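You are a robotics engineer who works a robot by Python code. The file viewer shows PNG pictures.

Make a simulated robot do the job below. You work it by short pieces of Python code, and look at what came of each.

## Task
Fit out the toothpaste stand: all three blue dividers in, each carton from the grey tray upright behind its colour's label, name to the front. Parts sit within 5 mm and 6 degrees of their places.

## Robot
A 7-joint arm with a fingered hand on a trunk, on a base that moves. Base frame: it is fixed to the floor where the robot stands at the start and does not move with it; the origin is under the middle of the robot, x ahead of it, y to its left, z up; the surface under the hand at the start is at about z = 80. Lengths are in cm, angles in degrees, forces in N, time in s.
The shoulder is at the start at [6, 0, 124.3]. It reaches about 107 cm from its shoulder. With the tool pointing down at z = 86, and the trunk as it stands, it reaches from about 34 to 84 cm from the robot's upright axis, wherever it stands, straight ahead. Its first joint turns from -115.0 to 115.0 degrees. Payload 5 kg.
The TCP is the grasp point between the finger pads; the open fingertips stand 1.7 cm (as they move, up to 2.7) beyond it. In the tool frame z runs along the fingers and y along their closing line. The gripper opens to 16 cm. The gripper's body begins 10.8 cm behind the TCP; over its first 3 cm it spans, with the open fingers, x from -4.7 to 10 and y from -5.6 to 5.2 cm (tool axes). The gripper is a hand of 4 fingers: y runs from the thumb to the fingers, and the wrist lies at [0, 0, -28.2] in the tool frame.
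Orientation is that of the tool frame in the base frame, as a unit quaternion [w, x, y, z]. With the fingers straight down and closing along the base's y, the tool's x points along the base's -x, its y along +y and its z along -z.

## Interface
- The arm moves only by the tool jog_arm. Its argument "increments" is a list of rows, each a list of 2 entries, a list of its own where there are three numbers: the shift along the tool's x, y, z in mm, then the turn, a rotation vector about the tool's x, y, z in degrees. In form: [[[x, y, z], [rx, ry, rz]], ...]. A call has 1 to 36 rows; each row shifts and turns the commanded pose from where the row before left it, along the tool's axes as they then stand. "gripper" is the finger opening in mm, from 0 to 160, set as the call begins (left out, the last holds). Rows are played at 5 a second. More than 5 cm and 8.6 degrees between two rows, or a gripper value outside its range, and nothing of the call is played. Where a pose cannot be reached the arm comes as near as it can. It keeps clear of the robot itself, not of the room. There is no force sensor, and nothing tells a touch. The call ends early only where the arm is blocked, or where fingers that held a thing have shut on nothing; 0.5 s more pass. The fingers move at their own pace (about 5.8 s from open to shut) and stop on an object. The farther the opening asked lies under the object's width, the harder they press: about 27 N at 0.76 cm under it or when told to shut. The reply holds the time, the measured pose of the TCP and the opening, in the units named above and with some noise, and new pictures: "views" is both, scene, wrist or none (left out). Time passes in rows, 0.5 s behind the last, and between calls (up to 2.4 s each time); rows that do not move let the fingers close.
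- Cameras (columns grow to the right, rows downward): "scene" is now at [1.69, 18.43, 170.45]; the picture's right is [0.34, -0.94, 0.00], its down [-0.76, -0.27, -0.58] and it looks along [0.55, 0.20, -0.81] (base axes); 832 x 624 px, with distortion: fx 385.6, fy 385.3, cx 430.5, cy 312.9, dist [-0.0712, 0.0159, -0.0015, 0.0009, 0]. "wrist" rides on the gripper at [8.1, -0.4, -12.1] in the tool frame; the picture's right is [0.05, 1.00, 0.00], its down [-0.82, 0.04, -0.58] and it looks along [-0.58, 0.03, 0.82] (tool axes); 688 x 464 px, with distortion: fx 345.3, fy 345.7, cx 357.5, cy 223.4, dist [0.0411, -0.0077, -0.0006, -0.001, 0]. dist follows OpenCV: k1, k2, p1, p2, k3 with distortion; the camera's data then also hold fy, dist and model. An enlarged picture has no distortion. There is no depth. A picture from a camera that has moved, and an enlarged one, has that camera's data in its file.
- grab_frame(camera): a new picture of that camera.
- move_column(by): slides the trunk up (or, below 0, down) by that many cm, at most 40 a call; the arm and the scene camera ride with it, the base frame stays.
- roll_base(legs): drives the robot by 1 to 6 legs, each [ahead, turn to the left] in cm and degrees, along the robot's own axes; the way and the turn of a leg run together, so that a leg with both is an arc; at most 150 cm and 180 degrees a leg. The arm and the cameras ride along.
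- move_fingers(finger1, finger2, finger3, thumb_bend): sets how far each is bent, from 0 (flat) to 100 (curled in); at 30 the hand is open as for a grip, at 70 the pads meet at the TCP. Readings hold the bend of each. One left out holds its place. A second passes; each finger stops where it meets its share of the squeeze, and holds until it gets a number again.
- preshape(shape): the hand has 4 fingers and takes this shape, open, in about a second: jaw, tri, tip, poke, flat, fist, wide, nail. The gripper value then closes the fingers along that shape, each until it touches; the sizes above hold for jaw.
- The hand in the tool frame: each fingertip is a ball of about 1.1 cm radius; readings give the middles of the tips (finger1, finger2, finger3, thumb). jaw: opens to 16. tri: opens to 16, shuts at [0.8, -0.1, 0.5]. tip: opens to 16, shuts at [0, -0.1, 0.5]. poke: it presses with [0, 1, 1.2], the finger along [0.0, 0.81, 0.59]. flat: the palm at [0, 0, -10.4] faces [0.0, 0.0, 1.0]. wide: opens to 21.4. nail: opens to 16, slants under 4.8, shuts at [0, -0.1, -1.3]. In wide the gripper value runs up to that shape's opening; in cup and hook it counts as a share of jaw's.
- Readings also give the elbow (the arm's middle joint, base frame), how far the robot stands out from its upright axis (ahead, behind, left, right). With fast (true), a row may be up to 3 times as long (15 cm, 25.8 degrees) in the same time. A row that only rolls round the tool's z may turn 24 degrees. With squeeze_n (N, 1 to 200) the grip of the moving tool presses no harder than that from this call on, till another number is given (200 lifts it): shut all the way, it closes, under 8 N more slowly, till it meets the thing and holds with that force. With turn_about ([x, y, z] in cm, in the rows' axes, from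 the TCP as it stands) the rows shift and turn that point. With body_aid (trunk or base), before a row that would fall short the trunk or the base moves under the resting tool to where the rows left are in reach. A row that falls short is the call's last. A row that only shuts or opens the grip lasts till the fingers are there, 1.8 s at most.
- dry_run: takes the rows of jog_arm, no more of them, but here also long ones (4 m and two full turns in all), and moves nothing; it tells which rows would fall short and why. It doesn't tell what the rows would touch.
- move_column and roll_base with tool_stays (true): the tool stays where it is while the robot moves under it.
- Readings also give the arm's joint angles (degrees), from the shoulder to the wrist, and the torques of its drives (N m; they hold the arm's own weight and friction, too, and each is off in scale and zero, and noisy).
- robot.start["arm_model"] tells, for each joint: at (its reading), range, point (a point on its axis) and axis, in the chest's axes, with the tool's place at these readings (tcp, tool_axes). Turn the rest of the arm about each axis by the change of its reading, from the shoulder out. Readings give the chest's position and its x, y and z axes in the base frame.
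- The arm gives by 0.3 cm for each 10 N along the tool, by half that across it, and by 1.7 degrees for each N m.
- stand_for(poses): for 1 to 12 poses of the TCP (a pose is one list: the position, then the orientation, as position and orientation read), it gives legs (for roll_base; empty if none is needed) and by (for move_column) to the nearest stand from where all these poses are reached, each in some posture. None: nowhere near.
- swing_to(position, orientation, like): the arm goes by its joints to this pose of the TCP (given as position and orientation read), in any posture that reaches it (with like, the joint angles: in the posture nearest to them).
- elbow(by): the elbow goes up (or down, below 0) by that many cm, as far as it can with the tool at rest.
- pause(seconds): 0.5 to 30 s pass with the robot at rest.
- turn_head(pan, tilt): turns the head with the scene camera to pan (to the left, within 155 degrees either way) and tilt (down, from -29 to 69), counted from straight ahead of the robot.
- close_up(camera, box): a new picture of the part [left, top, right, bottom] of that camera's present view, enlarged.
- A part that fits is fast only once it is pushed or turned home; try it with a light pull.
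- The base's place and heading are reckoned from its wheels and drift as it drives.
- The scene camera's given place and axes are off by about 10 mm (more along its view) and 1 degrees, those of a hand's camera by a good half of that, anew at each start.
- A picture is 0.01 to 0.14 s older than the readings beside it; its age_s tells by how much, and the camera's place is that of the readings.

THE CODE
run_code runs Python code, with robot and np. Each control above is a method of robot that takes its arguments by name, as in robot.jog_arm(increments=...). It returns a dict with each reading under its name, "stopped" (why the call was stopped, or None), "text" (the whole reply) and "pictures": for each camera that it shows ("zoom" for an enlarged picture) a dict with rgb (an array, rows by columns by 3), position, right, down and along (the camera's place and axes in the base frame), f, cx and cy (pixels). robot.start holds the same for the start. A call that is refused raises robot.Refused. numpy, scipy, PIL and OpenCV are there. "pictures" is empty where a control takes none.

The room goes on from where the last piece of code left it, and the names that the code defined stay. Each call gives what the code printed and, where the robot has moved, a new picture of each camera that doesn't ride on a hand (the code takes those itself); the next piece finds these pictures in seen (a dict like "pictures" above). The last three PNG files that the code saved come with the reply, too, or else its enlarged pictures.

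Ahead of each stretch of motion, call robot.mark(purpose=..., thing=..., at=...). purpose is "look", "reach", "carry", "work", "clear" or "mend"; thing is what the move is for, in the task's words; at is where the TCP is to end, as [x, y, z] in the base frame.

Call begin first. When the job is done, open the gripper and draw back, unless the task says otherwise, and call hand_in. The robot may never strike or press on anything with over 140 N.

Request:
begin()

```text
The code runs in /workdir/runs/start0.
time: 0.0
position: [52.28, -8.84, 107.97]
orientation: [0.0, 0.0, 1.0, 0.0]
finger_gap: 16.02
shape: jaw
bend: [30.0, 30.0, 30.0, 30.0]
fingertips: [[3.04, 9.06, 0.71], [-0.06, 8.98, 0.7], [-2.9, 9.07, 0.76], [-0.09, -9.21, 0.43]]
joint angles: [-9.6, 19.2, -23.5, 115.0, -4.6, 55.6, -124.3]
joint torques: [0.57, -19.9, -0.84, -8.91, -0.14, 0.0, 0.01]
elbow: [22.37, 0.88, 159.62]
trunk travel left (down, up): [-85.2, 13.8]
robot x, y, heading: [-0.01, -0.21, 0.3]
stands out: [58.8, 30.2, 34.5, 34.5]
chest position: [-0.03, 0.03, 124.24]
chest axes: [[1.0, 0.0, 0.0], [0.0, 1.0, -0.0001], [0.0, 0.0001, 1.0]]
head pan, tilt: [19.8, 54.3]
at 0 s; pictures: scene
```

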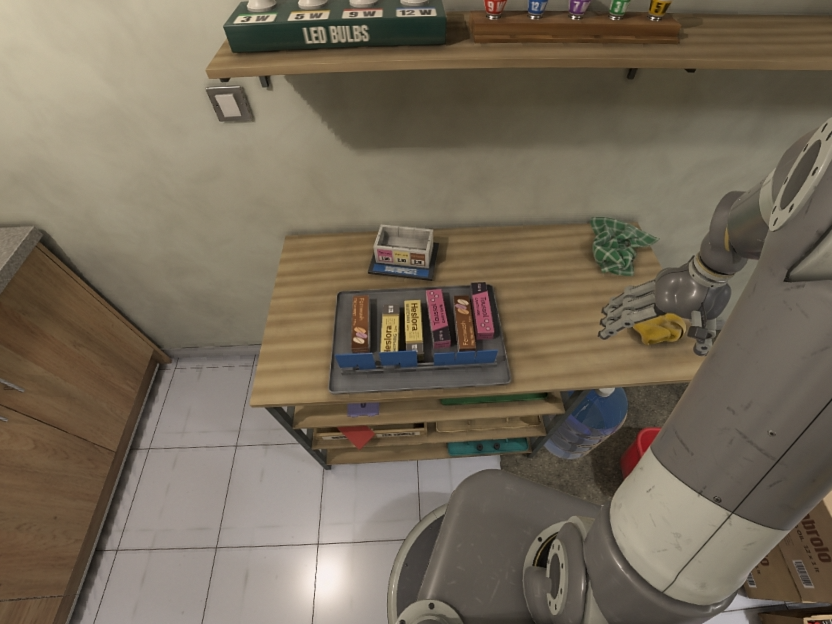

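```python
from PIL import Image
import cv2, json
print({k:(v if k not in('pictures',) else list(v)) for k,v in robot.start.items()})
def sv(p,name): Image.fromarray(np.asarray(p['rgb']).astype(np.uint8)).save(name)
r=robot.close_up(camera='scene',box=[320,270,520,410]); z1=r['pictures']['zoom']; sv(z1,'a.png')
print({k:v for k,v in z1.items() if k!='rgb'}, z1['rgb'].shape)
r=robot.close_up(camera='scene',box=[350,210,460,290]); z2=r['pictures']['zoom']; sv(z2,'b.png')
print({k:v for k,v in z2.items() if k!='rgb'}, z2['rgb'].shape)
r=robot.grab_frame(camera='wrist'); w=r['pictures']['wrist']; sv(w,'c.png')
print({k:v for k,v in w.items() if k!='rgb'})
```

```text
{'stopped': None, 'text': 'time: 0.0\nposition: [52.28, -8.84, 107.97]\norientation: [0.0, 0.0, 1.0, 0.0]\nfinger_gap: 16.02\nshape: jaw\nbend: [30.0, 30.0, 30.0, 30.0]\nfingertips: [[3.04, 9.06, 0.71], [-0.06, 8.98, 0.7], [-2.9, 9.07, 0.76], [-0.09, -9.21, 0.43]]\njoint angles: [-9.6, 19.2, -23.5, 115.0, -4.6, 55.6, -124.3]\njoint torques: [0.57, -19.9, -0.84, -8.91, -0.14, 0.0, 0.01]\nelbow: [22.37, 0.88, 159.62]\ntrunk travel left (down, up): [-85.2, 13.8]\nrobot x, y, heading: [-0.01, -0.21, 0.3]\nstands out: [58.8, 30.2, 34.5, 34.5]\nchest position: [-0.03, 0.03, 124.24]\nchest axes: [[1.0, 0.0, 0.0], [0.0, 1.0, -0.0001], [0.0, 0.0001, 1.0]]\nhead pan, tilt: [19.8, 54.3]', 'time': 0.0, 'position': [52.28, -8.84, 107.97], 'orientation': [0.0, 0.0, 1.0, 0.0], 'finger_gap': 16.02, 'shape': 'jaw', 'bend': [30.0, 30.0, 30.0, 30.0], 'fingertips': [[3.04, 9.06, 0.71], [-0.06, 8.98, 0.7], [-2.9, 9.07, 0.76], [-0.09, -9.21, 0.43]], 'joint angles': [-9.6, 19.2, -23.5, 115.0, -4.6, 55.6, -124.3], 'joint torques': [0.57, -19.9, -0.84, -8.91, -0.14, 0.0, 0.01], 'elbow': [22.37, 0.88, 159.62], 'trunk travel left (down, up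)': [-85.2, 13.8], 'robot x, y, heading': [-0.01, -0.21, 0.3], 'stands out': [58.8, 30.2, 34.5, 34.5], 'chest position': [-0.03, 0.03, 124.24], 'chest axes': [[1.0, 0.0, 0.0], [0.0, 1.0, -0.0001], [0.0, 0.0001, 1.0]], 'head pan, tilt': [19.8, 54.3], 'pictures': ['scene', 'wrist'], 'arm_model': {'at': [-9.62, 19.22, -23.46, 114.99, -4.63, 55.65, -124.31], 'range': [[-112.0, 112.0], [-18.0, 155.0], [-147.0, 147.0], [2.0, 147.0], [-164.0, 164.0], [-164.0, 164.0], [-172.0, 172.0]], 'point': [[5.99, -0.01, -9.99], [5.99, -0.01, 0.01], [9.76, 0.63, 10.97], [22.19, 1.14, 35.35], [33.66, -2.2, 29.76], [52.3, -8.82, 11.78], [52.3, -8.83, 4.78]], 'axis': [[0.0, 0.0001, -1.0], [-0.1671, 0.9859, 0.0], [0.3245, 0.055, 0.9443], [0.2174, 0.9672, -0.131], [0.6972, -0.2478, -0.6726], [0.4886, 0.7147, -0.5005], [0.0007, -0.0009, -1.0]], 'slides': [False, False, False, False, False, False, False], 'tcp': [52.32, -8.85, -16.39], 'tool_axes': [[-1.0, 0.0002, -0.0007], [0.0002, 1.0, -0.0009], [0.0007, -0.0009, -1.0]]}}
{'position': array([  1.69,  18.43, 170.45]), 'right': array([ 0.3382, -0.9411,  0.    ]), 'down': array([-0.7642, -0.2747, -0.5836]), 'along': array([ 0.5492,  0.1973, -0.8121]), 'f': 1587.0, 'cx': 460.4, 'cy': 200.0, 'age_s': 0.05} (627, 832, 3)
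{'position': array([  1.69,  18.43, 170.45]), 'right': array([ 0.3382, -0.9411,  0.    ]), 'down': array([-0.7642, -0.2747, -0.5836]), 'along': array([ 0.5492,  0.1973, -0.8121]), 'f': 2895.7, 'cx': 609.3, 'cy': 788.7, 'age_s': 0.05} (627, 832, 3)
{'position': array([ 44.22,  -9.14, 120.12]), 'right': array([-0.0526,  0.9986, -0.0013]), 'down': array([0.8149, 0.0436, 0.578 ]), 'along': array([ 0.5773,  0.0293, -0.816 ]), 'f': 345.3, 'cx': 357.5, 'cy': 223.4, 'fy': 345.7, 'dist': array([ 0.0411, -0.0077, -0.0006, -0.001 ,  0.    ]), 'model': 'radial', 'age_s': 0.021}
at 0 s; pictures: a.png, b.png, c.png
```

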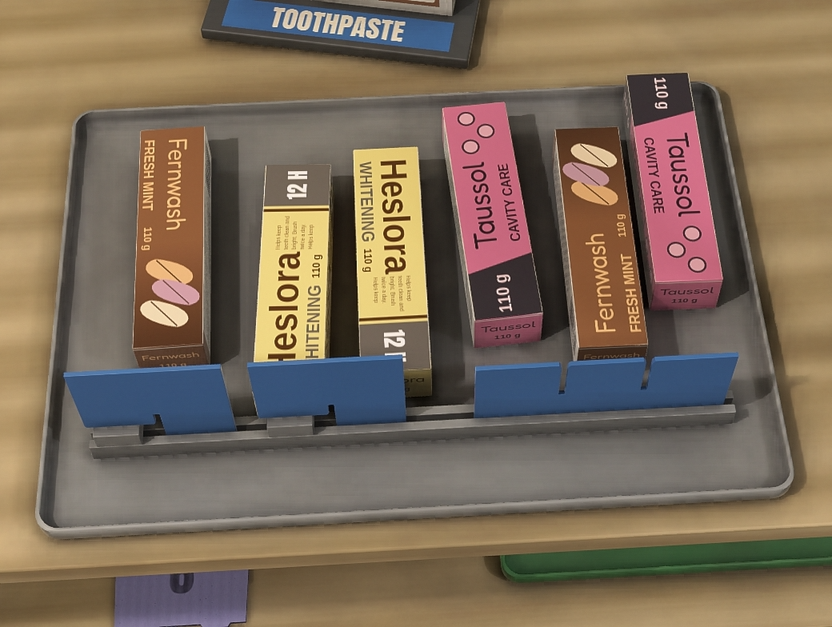

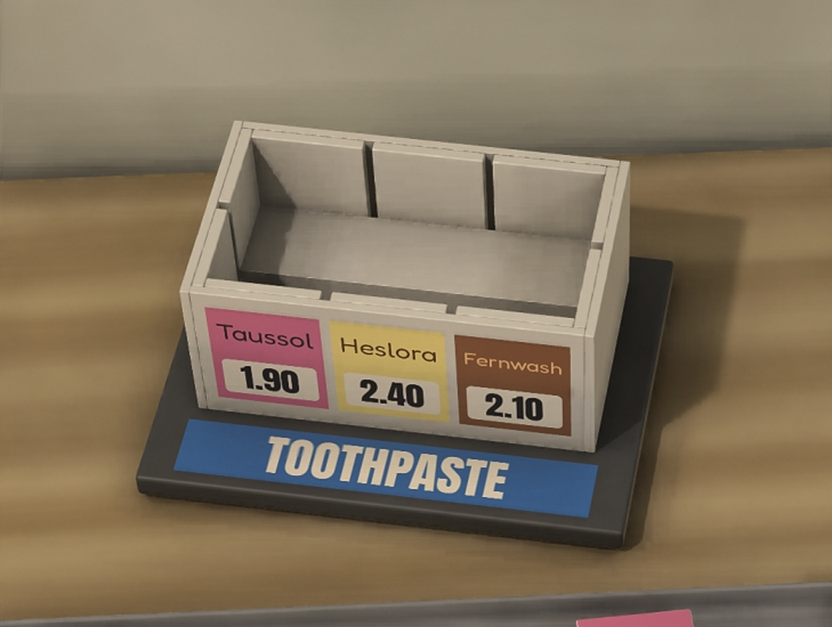

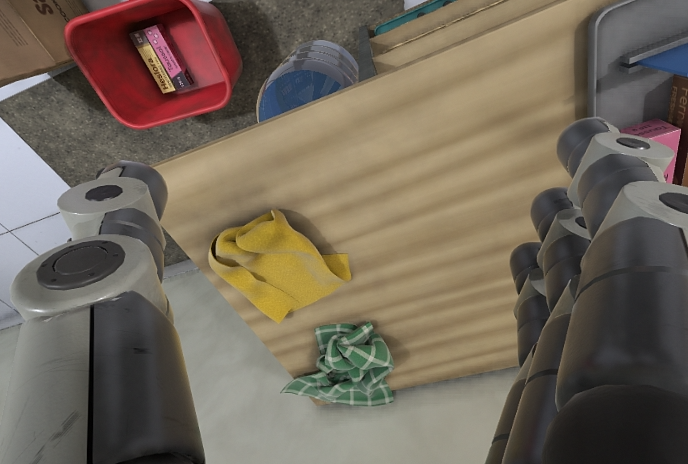

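```python
Z={}
for n,b in dict(l=[325,285,425,385],m=[375,280,475,380],r=[420,272,520,372]).items():
    Z[n]=robot.close_up(camera='scene',box=b)['pictures']['zoom']; sv(Z[n],n+'.png')
    print({k:v for k,v in Z[n].items() if k in('f','cx','cy')}, Z[n]['rgb'].shape)
```

```text
{'f': 2395.9, 'cx': 763.7, 'cy': 174.4} (627, 832, 3)
{'f': 2406.8, 'cx': 450.6, 'cy': 205.9} (627, 832, 3)
{'f': 2404.6, 'cx': 168.3, 'cy': 255.8} (627, 832, 3)
at 0 s; pictures: l.png, m.png, r.png
```

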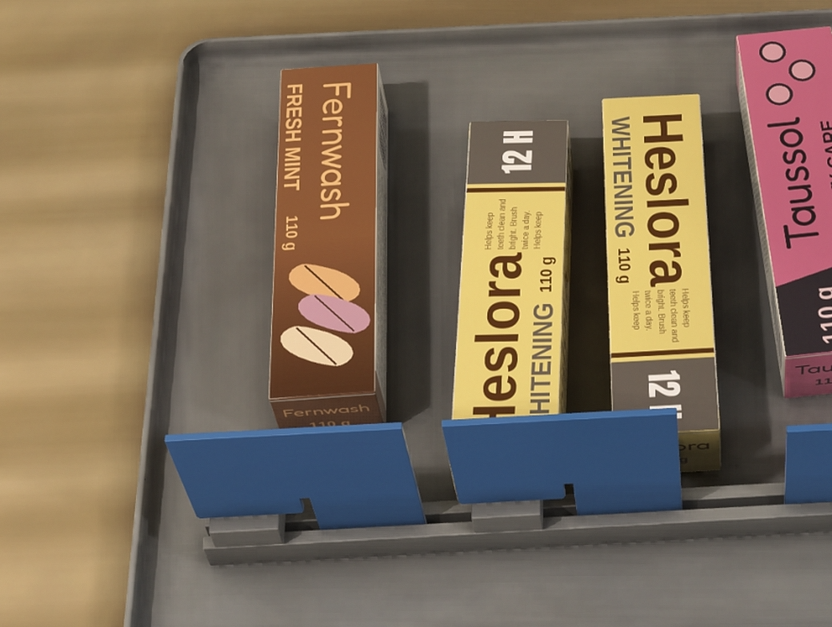

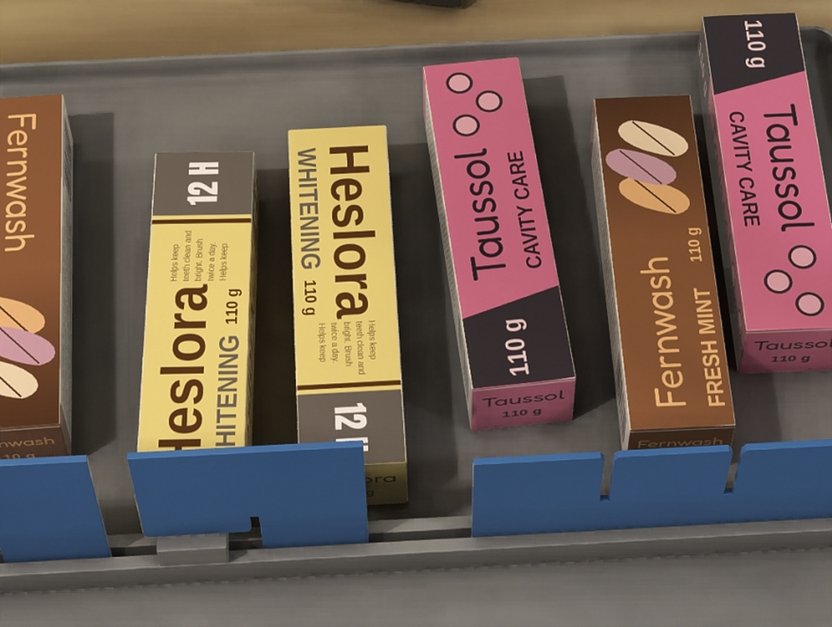

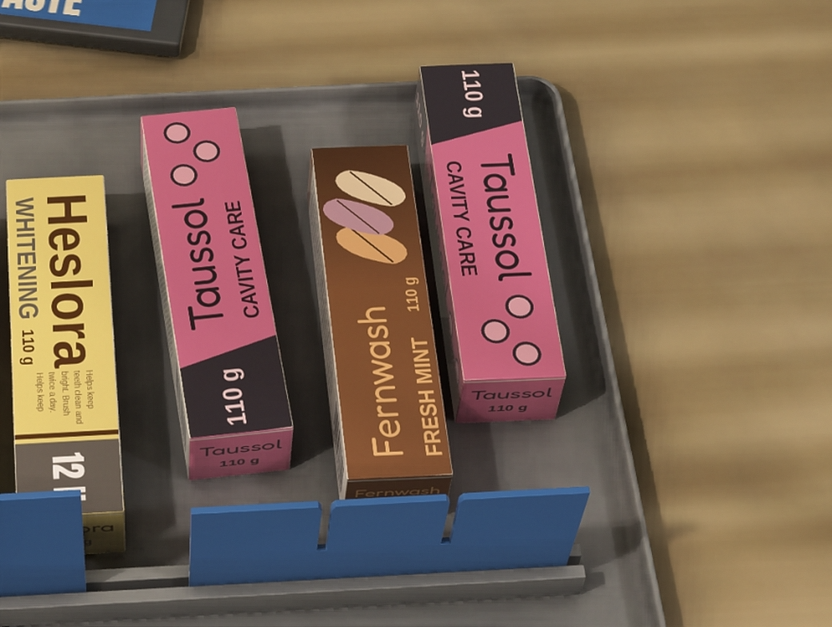

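```python
for n,b in dict(s=[370,220,440,272],d1=[330,335,425,385],d2=[425,335,505,380]).items():
    Z[n]=robot.close_up(camera='scene',box=b)['pictures']['zoom']; sv(Z[n],n+'.png')
    print({k:v for k,v in Z[n].items() if k in('f','cx','cy')}, Z[n]['rgb'].shape)
Z['z1']=z1;Z['z2']=z2
def ray(p,u,v):
    if 'dist' in p:
        K=np.array([[p['f'],0,p['cx']],[0,p.get('fy',p['f']),p['cy']],[0,0,1.]])
        x,y=cv2.undistortPoints(np.array([[[u,v]]],float),K,np.array(p['dist'],float))[0,0]
    else: x=(u-p['cx'])/p['f'];y=(v-p['cy'])/p['f']
    d=np.array(p['right'])*x+np.array(p['down'])*y+np.array(p['along'])
    return np.array(p['position'],float),d/np.linalg.norm(d)
def hit(p,u,v,z):
    o,d=ray(p,u,v); return o+d*(z-o[2])/d[2]
def proj(p,X):
    X=np.atleast_2d(np.array(X,float))-np.array(p['position'])
    c=np.stack([X@np.array(p['right']),X@np.array(p['down']),X@np.array(p['along'])],1)
    K=np.array([[p['f'],0,p['cx']],[0,p.get('fy',p['f']),p['cy']],[0,0,1.]])
    return cv2.projectPoints(c,np.zeros(3),np.zeros(3),K,np.array(p.get('dist',np.zeros(5)),float))[0][:,0]
np.set_printoptions(precision=2,suppress=True,linewidth=150)
s0=robot.start['pictures']['scene']
for uv in [(251,405),(286,236),(640,221),(700,380)]: print('table',hit(s0,*uv,80))
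for uv in [(139,494),(622,549)]: print('base',hit(z2,*uv,80))
for uv in [(40,535),(795,495),(75,112),(715,82)]: print('tray',hit(z1,*uv,81))
```

```text
{'f': 4563.3, 'cx': 719.7, 'cy': 1108.8} (627, 832, 3)
{'f': 3344.4, 'cx': 879.3, 'cy': -98.6} (627, 832, 3)
{'f': 3989.0, 'cx': 57.4, 'cy': -150.6} (627, 832, 3)
table [20.78 73.16 80.  ]
table [76.61 97.91 80.  ]
table [126.29 -16.46  80.  ]
table [ 66.27 -34.08  80.  ]
base [70.43 63.87 80.  ]
base [74.39 44.   80.  ]
tray [30.22 55.6  81.  ]
tray [48.18 13.36 81.  ]
tray [60.13 69.03 81.  ]
tray [78.52 26.2  81.  ]
at 0 s; pictures: s.png, d1.png, d2.png
```

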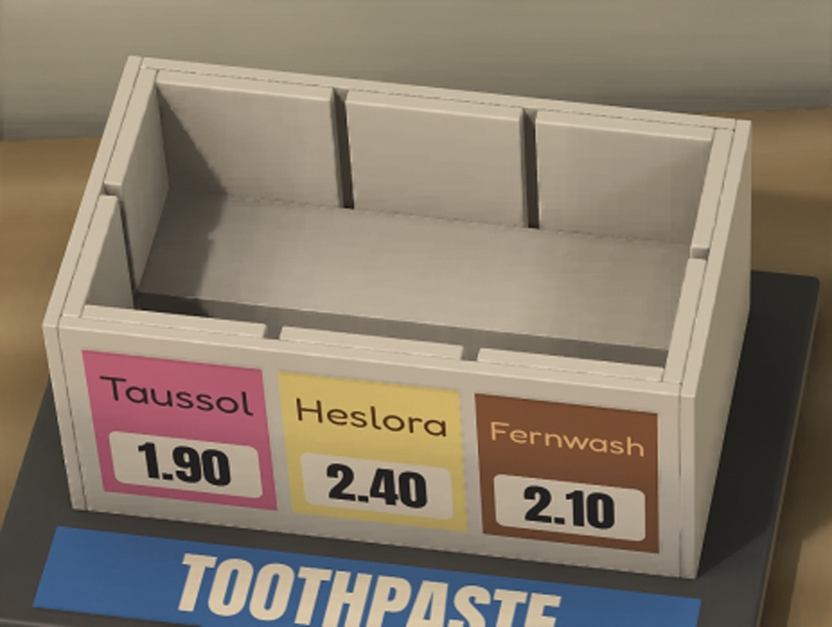

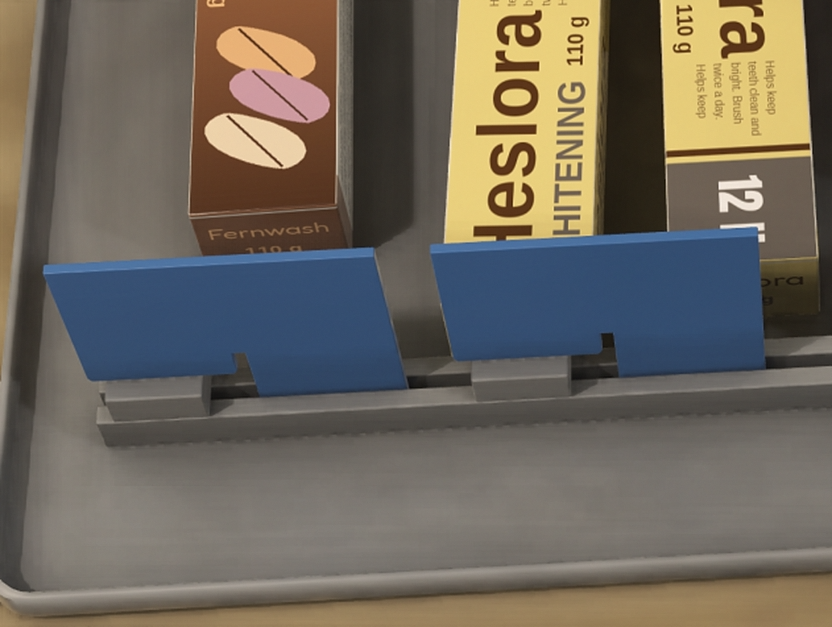

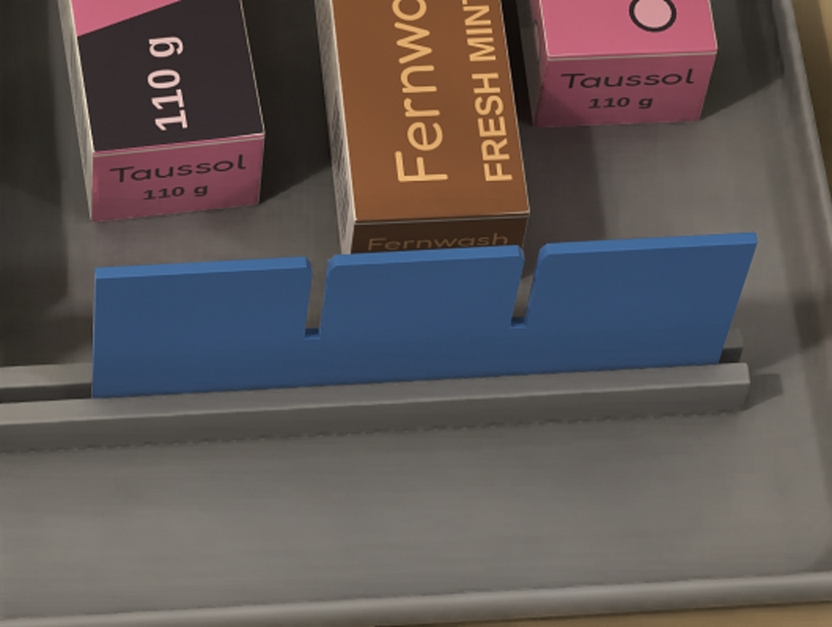

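```python
from scipy.optimize import least_squares
from scipy.spatial.transform import Rotation as Rot
def above(p,uv,P):
    o,d=ray(p,*uv); t=np.dot(P[:2]-o[:2],d[:2])/np.dot(d[:2],d[:2]); return o+t*d
b=hit(z2,622,549,80); print(b, above(z2,(623,535),b))
b=hit(z2,139,494,80); print(b, above(z2,(136,477),b))
S=Z['s']
for zb in (81.2,):
    a=hit(S,73,508,zb); b=hit(S,697,577,zb); print(a,b,np.linalg.norm(a-b))
    A=above(S,(43,324),a);B=above(S,(696,395),b);print(A,B)
    zt=(A[2]+B[2])/2
    for n,uv in dict(BL=(129,56),BR=(751,121),FR=(696,395),FL=(43,324),gl=(105,190),gr=(707,254),gb1=(341,89),gb2=(531,109),gf1=(273,338),gf2=(470,360)).items(): print(n,hit(S,*uv,zt))
D=Z['d2']
a=hit(D,745,409,80.3);print('rail foot R',a,above(D,(749,381),a))
a1=hit(Z['d1'],107,446,80.3);print('rail foot L',a1,above(Z['d1'],(97,424),a1))
u=(a1-a)/np.linalg.norm(a1-a);print(u,np.degrees(np.arctan2(u[1],u[0]))-90)
n=np.array([u[1],-u[0],0])
def onplane(p,uv,P,n):
    o,d=ray(p,*uv); return o+d*np.dot(P-o,n)/np.dot(d,n)
zr=above(D,(749,381),a)[2]
r2=hit(D,746,364,zr);print('rail w',(r2-a)@n, (hit(D,742,345,zr)-a)@n)
P=a+n*((r2-a)@n+0.05)
for nm,p,uv in [('L tl',D,(96,276)),('L tr',D,(757,241)),('slot1 bot',D,(311,338)),('slot2 bot',D,(518,327)),('s1 tl',Z['d1'],(44,274)),('s1 tr',Z['d1'],(374,256)),('s1 bl',Z['d1'],(88,381)),('s1 slot',Z['d1'],(240,353)),('s2 tl',Z['d1'],(430,252)),('s2 tr',Z['d1'],(758,235)),('s2 bl',Z['d1'],(454,361)),('s2 slot',Z['d1'],(607,333))]:
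    q=onplane(p,uv,P,n);print(nm,q,(q-a)@u)
# carton
c=hit(D,91,220,80.3);c2=hit(D,259,203,80.3);print(c,c2,np.linalg.norm(c-c2),above(D,(93,152),c),above(D,(264,133),c2))
```

```text
[74.39 44.   80.  ] [74.41 43.96 80.87]
[70.43 63.87 80.  ] [70.44 63.85 81.05]
[74.75 62.96 81.2 ] [78.04 46.5  81.2 ] 16.78839864280475
[74.76 62.94 87.96] [78.04 46.5  87.93]
BL [84.71 65.01 87.95]
BR [87.94 48.54 87.95]
FR [78.03 46.49 87.95]
FL [74.77 62.95 87.95]
gl [79.79 63.49 87.95]
gr [82.86 47.94 87.95]
gb1 [85.43 59.19 87.95]
gb2 [86.41 54.17 87.95]
gf1 [76.29 57.26 87.95]
gf2 [77.25 52.28 87.95]
rail foot R [52.14 18.08 80.3 ] [52.14 18.18 81.72]
rail foot L [36.14 55.19 80.3 ] [36.12 55.2  81.75]
[-0.4   0.92  0.  ] 23.324038585278004
rail w 0.5204864148104081 1.0607200922563655
L tl [46.14 33.43 87.87] 16.4661604538196
L tr [52.39 18.93 87.82] 0.680270090521574
slot1 bot [48.24 28.56 84.23] 11.165913796558945
slot2 bot [50.26 23.88 84.21] 6.069273065908355
s1 tl [36.66 55.44 89.66] 40.43321906532179
s1 tr [40.24 47.12 89.66] 31.374913678708477
s1 bl [36.66 55.44 83.35] 40.43302656889192
s1 slot [38.47 51.23 84.53] 35.85283119644208
s2 tl [40.86 45.7  89.72] 29.825851879302757
s2 tr [44.45 37.37 89.68] 20.75457778979383
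s2 bl [40.86 45.69 83.33] 29.821206547237466
s2 slot [42.65 41.52 84.52] 25.281019347478413
[51.75 35.48 80.3 ] [53.72 31.52 80.3 ] 4.427715154508627 [51.76 35.45 83.7 ] [53.72 31.53 83.78]
at 0 s; pictures: none, as the robot has not moved
```

```python
rail0=a.copy(); U=u.copy(); N=n.copy()
cart={ 'B1':('l',[(281,69),(377,63),(375,391),(270,398)]),
'Y1':('l',[(470,121),(568,120),(558,413),(453,419)]),
'Y2':('m',[(289,130),(386,125),(405,461),(298,441)]),
'P1':('m',[(424,66),(518,57),(576,376),(471,388)]),
'B2':('r',[(312,149),(407,145),(452,475),(346,480)]),
'P2':('r',[(420,67),(513,63),(565,376),(463,381)])}
for k,(im,pts) in cart.items():
    q=np.array([hit(Z[im],*p,83.75) for p in pts]); print(k,'u',(q-rail0)@U,'n',(q-rail0)@N, q.mean(0))
for k,uv in dict(BL=(129,56),BR=(751,121),FR=(696,395),FL=(43,324)).items():
    q=hit(S,*uv,87.95);print(k,(q-rail0)@U,(q-rail0)@N)
for uv in [(40,535),(795,495),(75,112),(715,82)]:
    q=hit(z1,*uv,81);print('tray',(q-rail0)@U,(q-rail0)@N)
for uv in [(251,405),(286,236)]:
    q=hit(s0,*uv,80);print('table',(q-rail0)@U,(q-rail0)@N)
print('robot',(-rail0)@U,(-rail0)@N)
h=robot.close_up(camera='scene',box=[585,240,745,370])['pictures']['zoom']; sv(h,'a.png')
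h2=robot.close_up(camera='scene',box=[180,0,520,250])['pictures']['zoom']; sv(h2,'b.png')
```

```text
B1 u [38.22 33.82 33.35 37.71] n [23.33 23.41  5.86  5.79] [51.38 56.71 83.75]
Y1 u [29.51 25.08 25.72 30.07] n [19.79 19.57  4.33  4.31] [52.23 48.17 83.75]
Y2 u [23.48 19.07 19.1  23.48] n [20.68 20.69  3.18  4.41] [54.95 42.47 83.75]
P1 u [17.16 12.77 11.69 16.15] n [24.03 24.29  6.84  6.52] [60.58 37.45 83.75]
B2 u [9.47 5.09 5.32 9.76] n [21.6  21.56  4.03  4.07] [60.98 29.96 83.75]
P2 u [ 3.92 -0.48 -0.15  4.24] n [26.18 26.15  8.6   8.62] [67.36 26.7  83.75]
BL 30.198356825809885 48.48887024603335
BR 13.797895537168758 44.9348392001931
FR 15.83641301596805 35.020379494516895
FL 32.24436612683008 38.547406028376784
tray 43.128920882935994 -5.277075605642325
tray -2.767648222815087 -5.506600309876546
tray 43.62034537083928 27.51073467208705
tray -2.9932839099727113 27.43960494582212
table 62.99242665071462 -6.992686893124292
table 63.62293484246929 54.07421057836844
robot 4.040274113333882 -55.03846017841801
at 0 s; pictures: a.png, b.png
```

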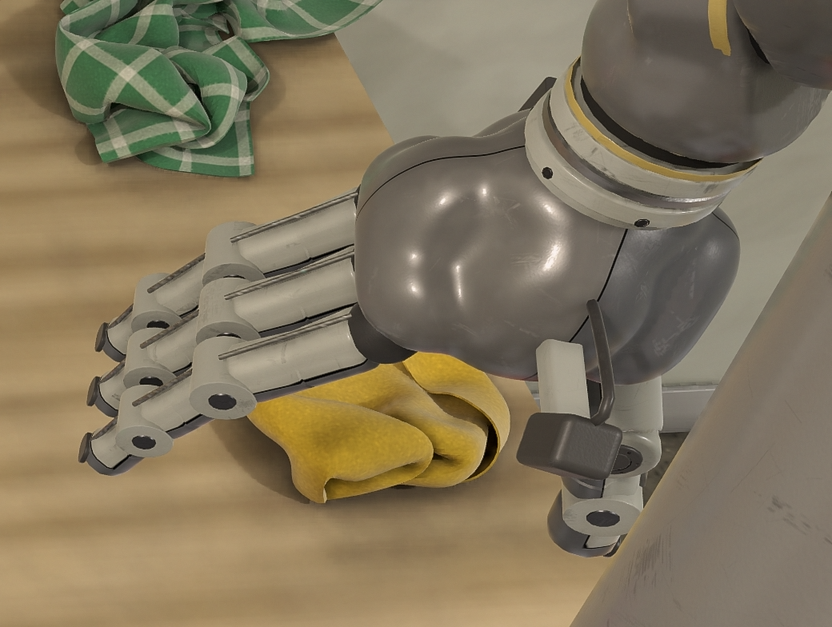

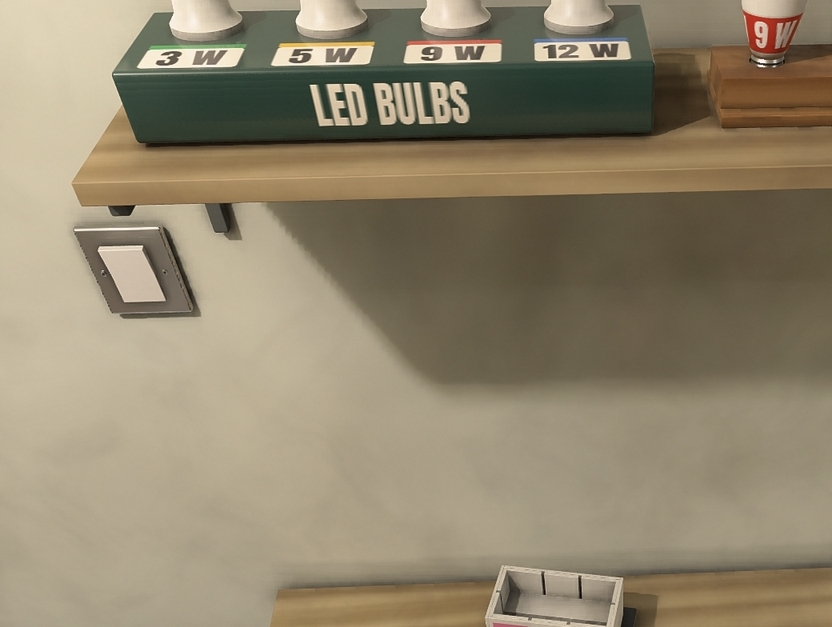

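```python
h3=robot.close_up(camera='scene',box=[560,0,832,260])['pictures']['zoom']; sv(h3,'a.png')
h4=robot.close_up(camera='scene',box=[100,280,460,560])['pictures']['zoom']; sv(h4,'b.png')
h5=robot.close_up(camera='scene',box=[380,330,832,624])['pictures']['zoom']; sv(h5,'c.png')
def un(q): return np.array([(q-rail0)@U,(q-rail0)@N,q[2]])
print('wall foot',un(hit(s0,200,356,0)),un(hit(s0,255,354,0)))
```

```text
wall foot [133.28  55.92   0.  ] [104.25  55.62   0.  ]
at 0 s; pictures: a.png, b.png, c.png
```

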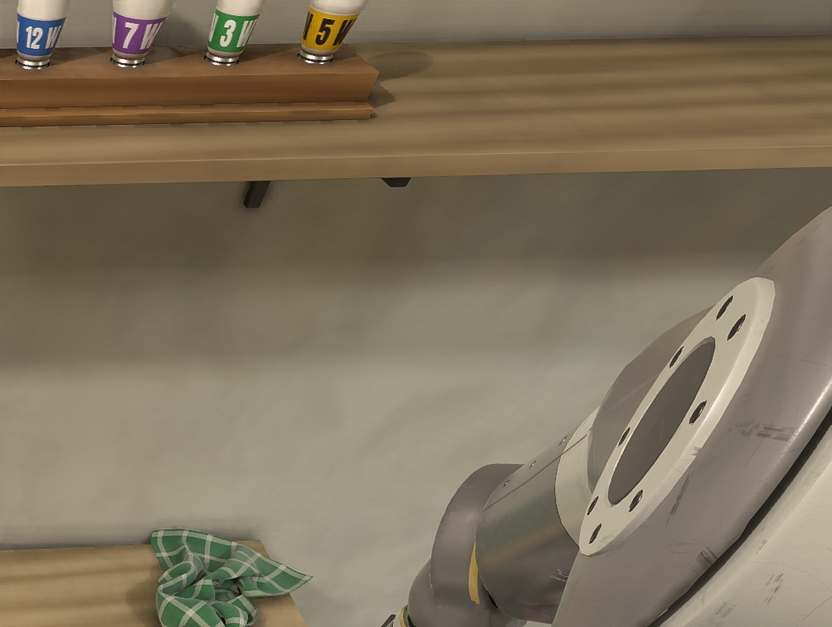

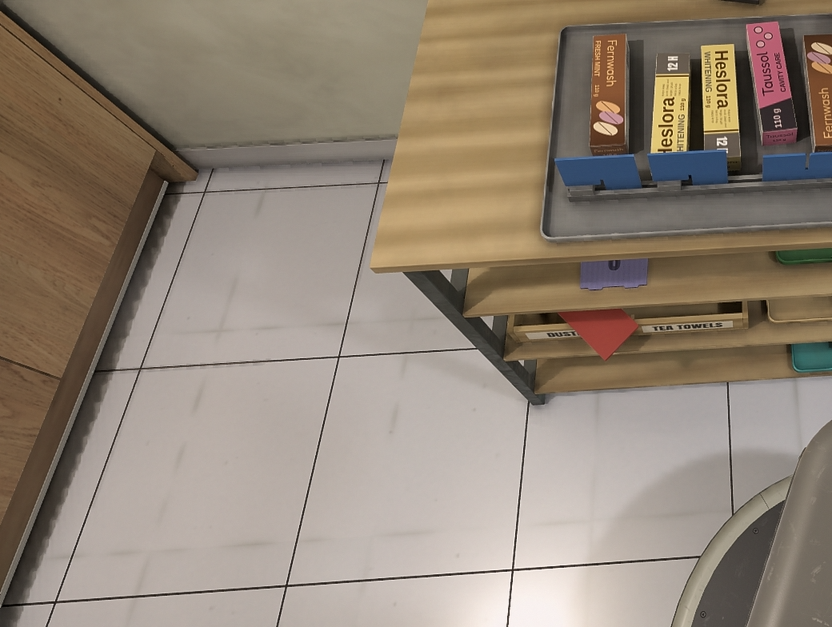

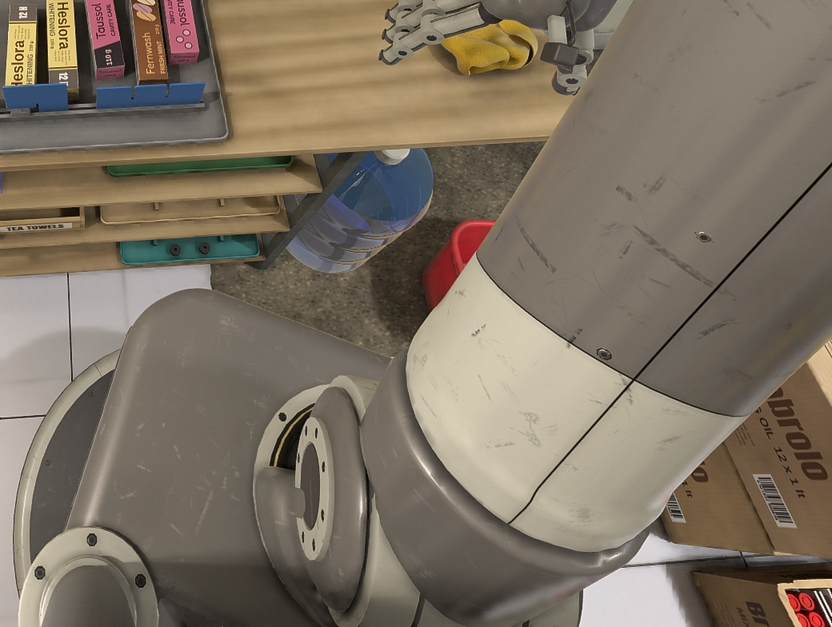

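```python
W=rail0+N*56.5
q=onplane(h3,(600,40),W,N);print('shelf back',un(q))
f=hit(h3,600,152,q[2]);print('shelf front',un(f), un(onplane(h3,(600,172),f,N)))
print('bracket',un(onplane(h3,(252,206),W,N)),un(onplane(h2,(221,232),W,N)),'left end',un(hit(h2,72,181,q[2])))
print('leg',un(hit(h4,538,405,0)),un(hit(h5,258,268,0)))
AM=robot.start['arm_model']
def fk(qd,pts=False):
    R=np.eye(3);t=np.zeros(3);P=[]
    for i in range(7):
        p=np.array(AM['point'][i]);ax=np.array(AM['axis'][i]);ax=ax/np.linalg.norm(ax)
        P.append(R@p+t)
        Ri=Rot.from_rotvec(ax*np.radians(qd[i]-AM['at'][i])).as_matrix()
        t=t+R@(p-Ri@p);R=R@Ri
    T=R@np.array(AM['tcp'])+t;RT=R@np.array(AM['tool_axes']).T
    return (T,RT,np.array(P)) if pts else (T,RT)
print(fk([0,0,0,0,0,0,0],True))
P=np.array(AM['point']);print(np.linalg.norm(P[3]-P[1]),np.linalg.norm(P[5]-P[3]))
```

```text
shelf back [-67.67  56.5  142.11]
shelf front [-50.61  29.69 142.11] [-51.78  29.69 140.63]
bracket [-38.29  56.5  127.58] [ 55.52  56.5  127.65] left end [ 56.41  30.96 142.11]
leg [61.43 -3.78  0.  ] [-24.54  -3.54   0.  ]
(array([  6.  ,  -0.02, 106.19]), array([[ 0., -1., -0.],
       [ 1.,  0., -0.],
       [ 0., -0.,  1.]]), array([[ 5.99, -0.01, -9.99],
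       [ 5.99, -0.01,  0.01],
       [ 5.99, -0.01, 11.62],
       [ 9.95, -0.01, 38.7 ],
       [ 6.  , -0.01, 51.29],
       [ 6.  , -0.01, 78.02],
       [ 6.  , -0.02, 85.02]]))
38.893162638181025 39.514030419586405
at 0 s; pictures: none, as the robot has not moved
```

```python
pts=[(h5,(14,560)),(h5,(22,490)),(h5,(45,430)),(h5,(80,383)),(h5,(118,351)),(h5,(20,620)),(h5,(583,600))]
for z in (5,10,15,20,25,30,35):
    q=np.array([hit(p,*uv,z)[:2] for p,uv in pts])
    r=least_squares(lambda x:np.linalg.norm(q-x[:2],axis=1)-x[2],[0,0,30]);print(z,r.x,np.abs(r.fun).max())
for z in (100,110,114): print(z,hit(h5,200,289,z),hit(h5,385,355,z),hit(h5,135,320,z),hit(h5,68,520,z))
h6=robot.close_up(camera='scene',box=[270,380,450,490])['pictures']['zoom']; sv(h6,'a.png')
h7=robot.close_up(camera='scene',box=[420,370,660,500])['pictures']['zoom']; sv(h7,'b.png')
def quat(R): x,y,z,w=Rot.from_matrix(R).as_quat(); return [w,x,y,z]
def Rq(q): return Rot.from_quat([q[1],q[2],q[3],q[0]]).as_matrix()
def Rdown(yawx):
    a=np.radians(yawx);x=np.array([np.cos(a),np.sin(a),0]);z=np.array([0,0,-1.]);return np.stack([x,np.cross(z,x),z],1)
poses=[[81.4,55.7,88]+quat(Rdown(101.3)),[81.4,55.7,99]+quat(Rdown(11.3)),[49.3,26.2,87]+quat(Rdown(113.3)),[42.6,41.5,89]+quat(Rdown(113.3)),[38.5,51.3,89]+quat(Rdown(113.3))]
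print(robot.stand_for(poses=poses)['text'])
```

```text
5 [  0.47 -23.67  54.1 ] 1.5255591052110589
10 [  0.51 -22.4   52.46] 1.4794547767230242
15 [  0.55 -21.12  50.83] 1.4333514250421615
20 [  0.58 -19.85  49.19] 1.3872468882082103
25 [  0.62 -18.58  47.56] 1.3411440602723488
30 [  0.66 -17.31  45.92] 1.2950403708245943
35 [  0.69 -16.04  44.29] 1.248937831890565
100 [ 21.16  13.55 100.  ] [ 21.3   -4.76 100.  ] [ 16.12  18.91 100.  ] [ -0.9   19.53 100.  ]
110 [ 18.39  14.24 110.  ] [ 18.52  -1.47 110.  ] [ 14.07  18.84 110.  ] [ -0.53  19.38 110.  ]
114 [ 17.29  14.52 114.  ] [ 17.4   -0.16 114.  ] [ 13.25  18.81 114.  ] [ -0.38  19.31 114.  ]
legs: None
by: None
at 0 s; pictures: scene, a.png, b.png
```

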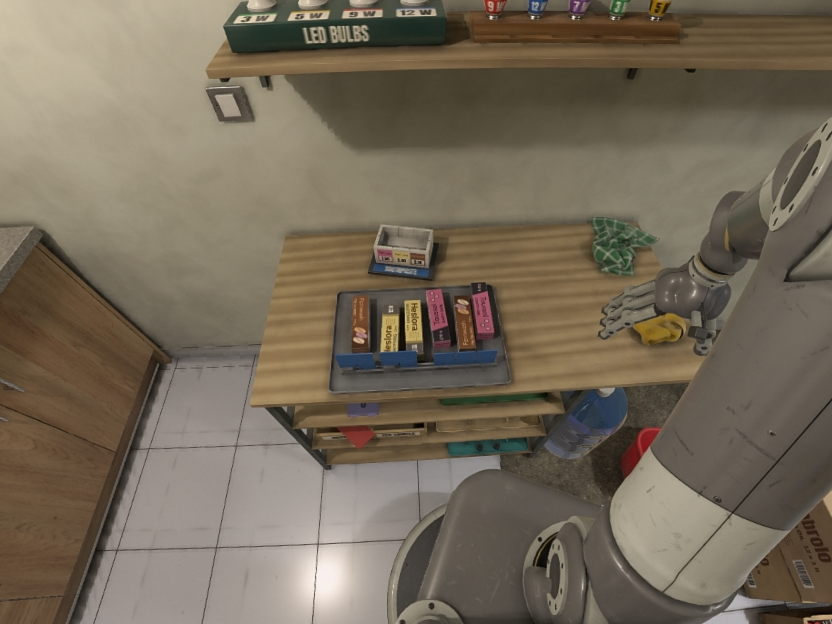

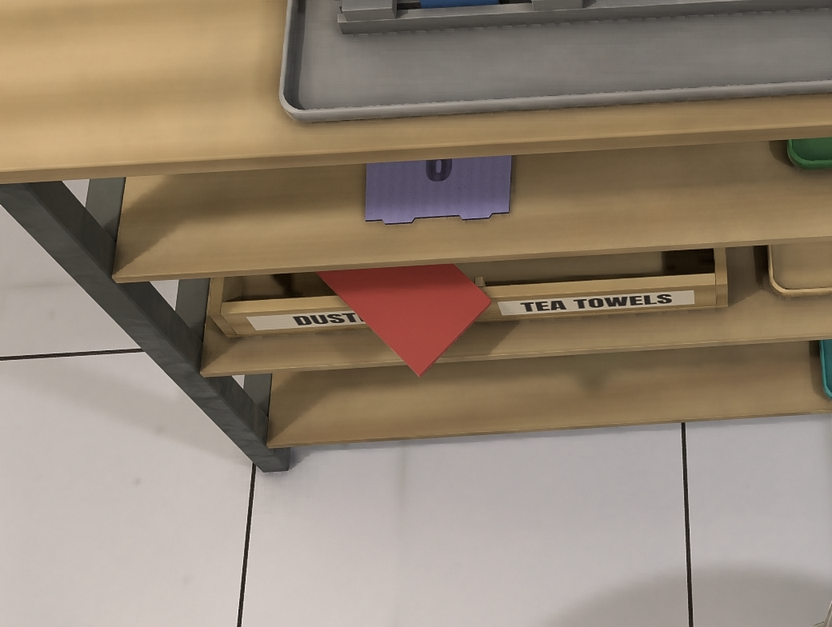

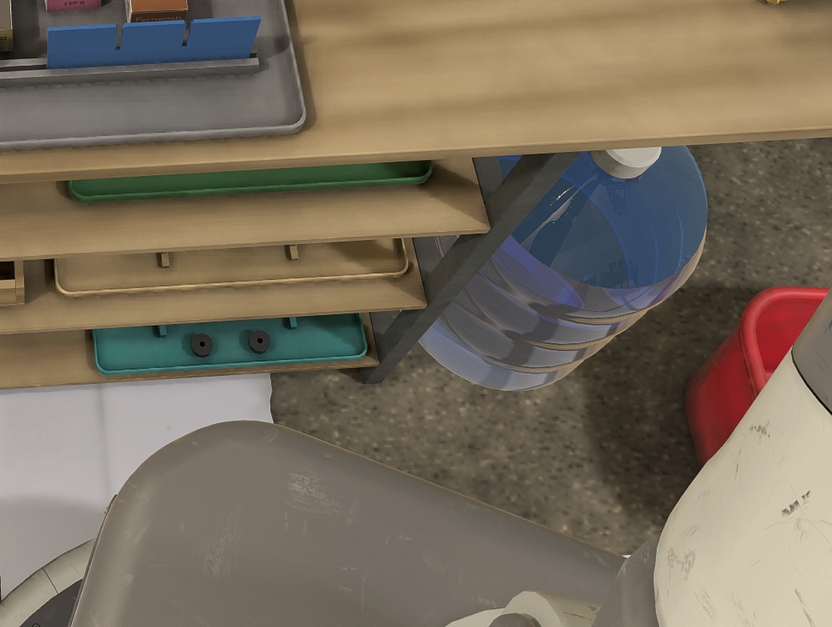

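```python
for z in (5,15,25,30,35,45):
    q=np.array([hit(p,*uv,z)[:2] for p,uv in pts[:-1]])
    r=least_squares(lambda x:np.linalg.norm(q-x[:2],axis=1)-x[2],[0,0,30]);print(z,r.x,np.abs(r.fun).max(),hit(h5,583,600,z))
for ps in ([poses[0]],[poses[1]],poses[:2],poses[2:],[poses[0],poses[2]],[[78,53.5,88]+quat(Rdown(101.3))],[[74,51,88]+quat(Rdown(101.3))]):
    r=robot.stand_for(poses=ps);print(r['text'].replace('\n',' '))
    if r.get('legs'):
        x=np.zeros(3);h=0
        for d,t in r['legs']:
            for i in range(50):
                h+=np.radians(t)/100;x[:2]+=d/50*np.array([np.cos(h),np.sin(h)]);h+=np.radians(t)/100
        print('   ->',x,np.degrees(h),un(x))
h8=robot.close_up(camera='scene',box=[370,460,620,624])['pictures']['zoom']; sv(h8,'a.png')
```

```text
5 [ 1.41 -6.66 38.41] 0.25450248714219725 [ 17.38 -75.23   5.  ]
15 [ 1.43 -5.14 36.09] 0.23912006927374563 [ 16.43 -69.57  15.  ]
25 [ 1.45 -3.63 33.76] 0.22373762702526534 [ 15.49 -63.91  25.  ]
30 [ 1.45 -2.87 32.6 ] 0.2160464266244162 [ 15.01 -61.08  30.  ]
35 [ 1.46 -2.11 31.44] 0.20835520764338966 [ 14.54 -58.25  35.  ]
45 [ 1.48 -0.59 29.12] 0.1929727412777602 [ 13.59 -52.58  45.  ]
legs: None by: None
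legs: None by: None
legs: None by: None
legs: [] by: 0.0
legs: None by: None
legs: [[0.0, -90.0], [-37.5, 0.0], [0.0, 90.0]] by: 0.0
   -> [-0.  37.5  0. ] 1.5902773407317584e-15 [ 38.48 -40.19   0.  ]
legs: [[0.0, 63.4], [16.77, 0.0], [0.0, -63.4]] by: 0.0
   -> [ 7.51 14.99  0.  ] -3.776908684237926e-15 [ 14.84 -42.21   0.  ]
at 0 s; pictures: scene, a.png
```

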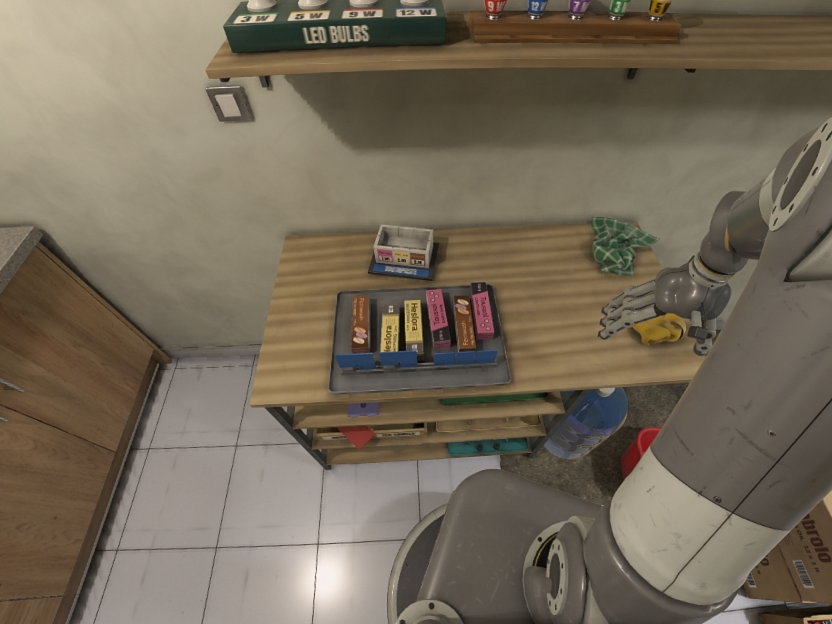

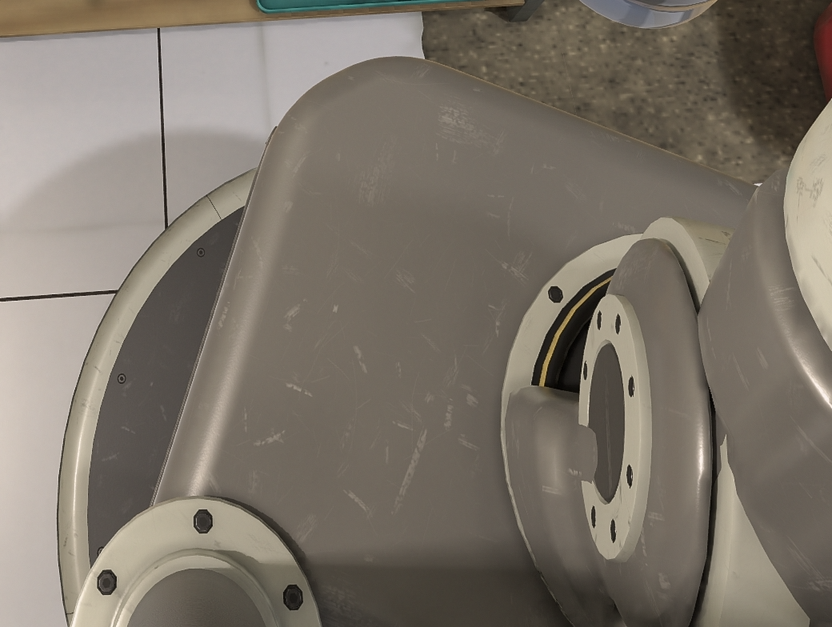

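```python
tgt=rail0+25*U-38.3*N; d=np.hypot(*tgt[:2]); a_=np.degrees(np.arctan2(tgt[1],tgt[0])); hd=22.5
print(tgt,d,a_)
c,s=np.cos(np.radians(hd)),np.sin(np.radians(hd))
at=[tgt[0]+c*52.28+s*8.84,tgt[1]+s*52.28-c*8.84,108.0]
robot.mark(purpose='reach',thing='long blue divider',at=[float(x) for x in at])
r=robot.roll_base(legs=[[0,float(a_)],[float(d),0],[0,float(hd-a_)]]);print(r['text']); last=r
w1=robot.grab_frame(camera='wrist')['pictures']['wrist'];sv(w1,'a.png')
```

```text
[ 7.07 25.87 80.3 ] 26.823239147960255 74.71313624401341
time: 7.7
position: [59.11, 37.07, 108.09]
orientation: [0.001, -0.183, 0.983, -0.001]
finger_gap: 16.02
shape: jaw
bend: [30.0, 30.0, 30.0, 30.0]
fingertips: [[2.96, 9.02, 0.59], [-0.05, 8.99, 0.56], [-3.08, 8.97, 0.59], [-0.09, -9.21, 0.43]]
joint angles: [-9.6, 19.1, -23.4, 115.0, -4.7, 55.7, -124.2]
joint torques: [0.17, -19.72, -0.84, -8.78, -0.16, 0.07, -0.07]
elbow: [27.34, 35.38, 159.79]
trunk travel left (down, up): [-85.2, 13.8]
robot x, y, heading: [6.82, 26.34, 21.3]
stands out: [58.8, 30.2, 34.5, 34.5]
chest position: [7.01, 26.32, 124.41]
chest axes: [[0.9327, 0.3607, 0.0], [-0.3607, 0.9327, 0.0], [0.0, 0.0, 1.0]]
head pan, tilt: [19.8, 54.3]
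at 8 s; pictures: scene, a.png
```

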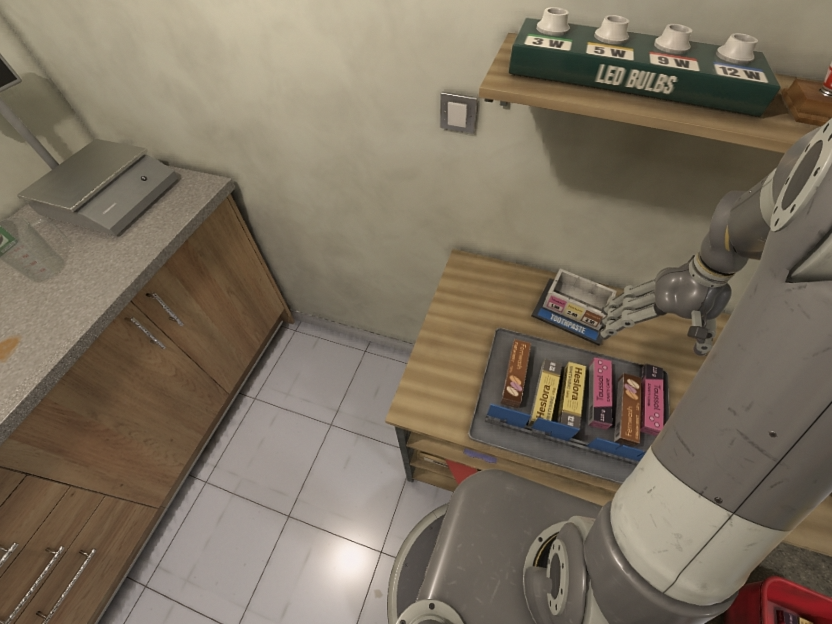

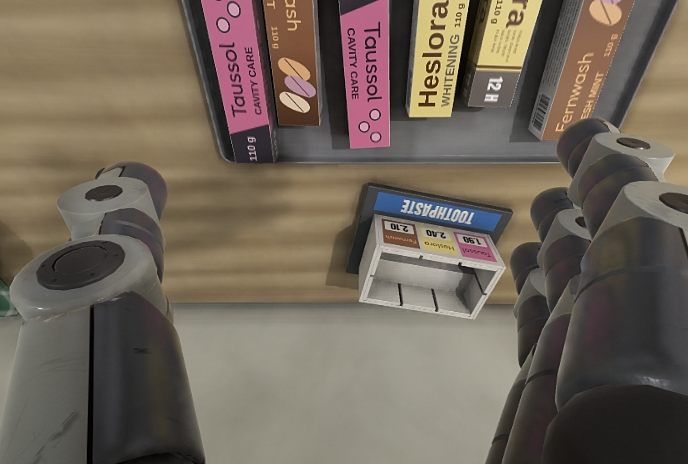

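```python
for i in range(4):
    r=robot.grab_frame(camera='wrist');p=r['pictures']['wrist'];print(list(r.keys()) if i==0 else '',p['position'],np.round(p['along']*100,2),np.round(p['right']*100,2))
for i in range(3):
    p=robot.grab_frame(camera='scene')['pictures']['scene'];print(p['position'],np.round(p['along']*100,2))
def zoom(name,cam,box,f=None):
    Z[name]=robot.close_up(camera=cam,box=[int(x) for x in box])['pictures']['zoom']; Z[name]['cam']=cam; sv(Z[name],name+'.png'); return Z[name]
zoom('w1s','wrist',[340,175,530,325]);zoom('w1c','wrist',[190,0,620,200]);zoom('s1s','scene',[528,260,628,345])
print(Z['w1s']['rgb'].shape)
```

```text
['stopped', 'text', 'taken', 'pictures'] [ 51.51  33.73 120.04] [ 52.85  23.6  -81.55] [-40.81  91.3   -0.03]
 [ 51.51  33.73 120.04] [ 52.85  23.6  -81.55] [-40.81  91.3   -0.03]
 [ 51.51  33.73 120.04] [ 52.85  23.6  -81.55] [-40.81  91.3   -0.03]
 [ 51.51  33.73 120.04] [ 52.85  23.6  -81.55] [-40.81  91.3   -0.03]
[  1.97  44.1  170.46] [ 44.11  38.22 -81.2 ]
[  1.97  44.1  170.46] [ 44.11  38.22 -81.2 ]
[  1.97  44.1  170.46] [ 44.11  38.22 -81.2 ]
(459, 688, 3)
at 8 s; pictures: w1s.png, w1c.png, s1s.png
```

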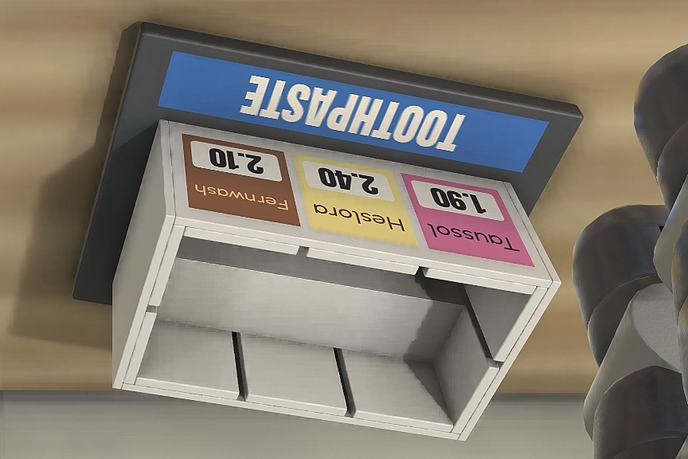

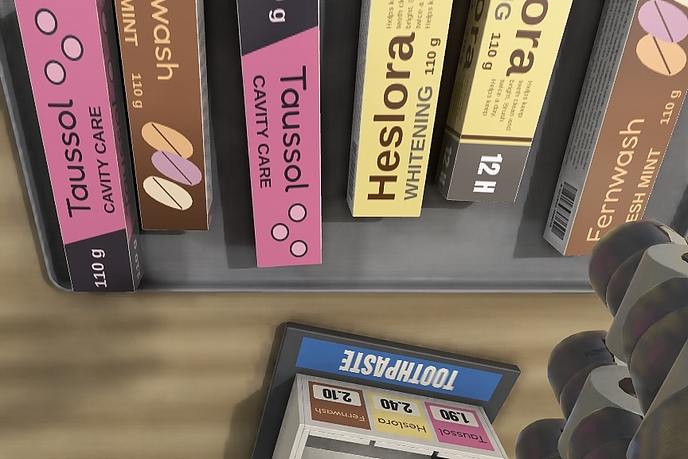

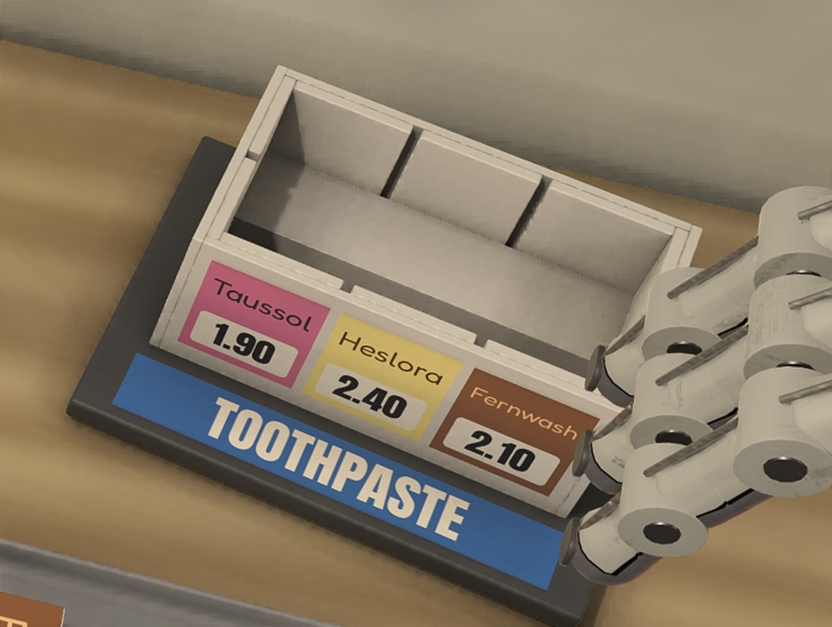

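```python
zoom('s1a','scene',[480,330,610,445]);zoom('s1b','scene',[570,350,685,465]);zoom('s1h','scene',[590,250,735,365])
```

```text
at 8 s; pictures: s1a.png, s1b.png, s1h.png
```

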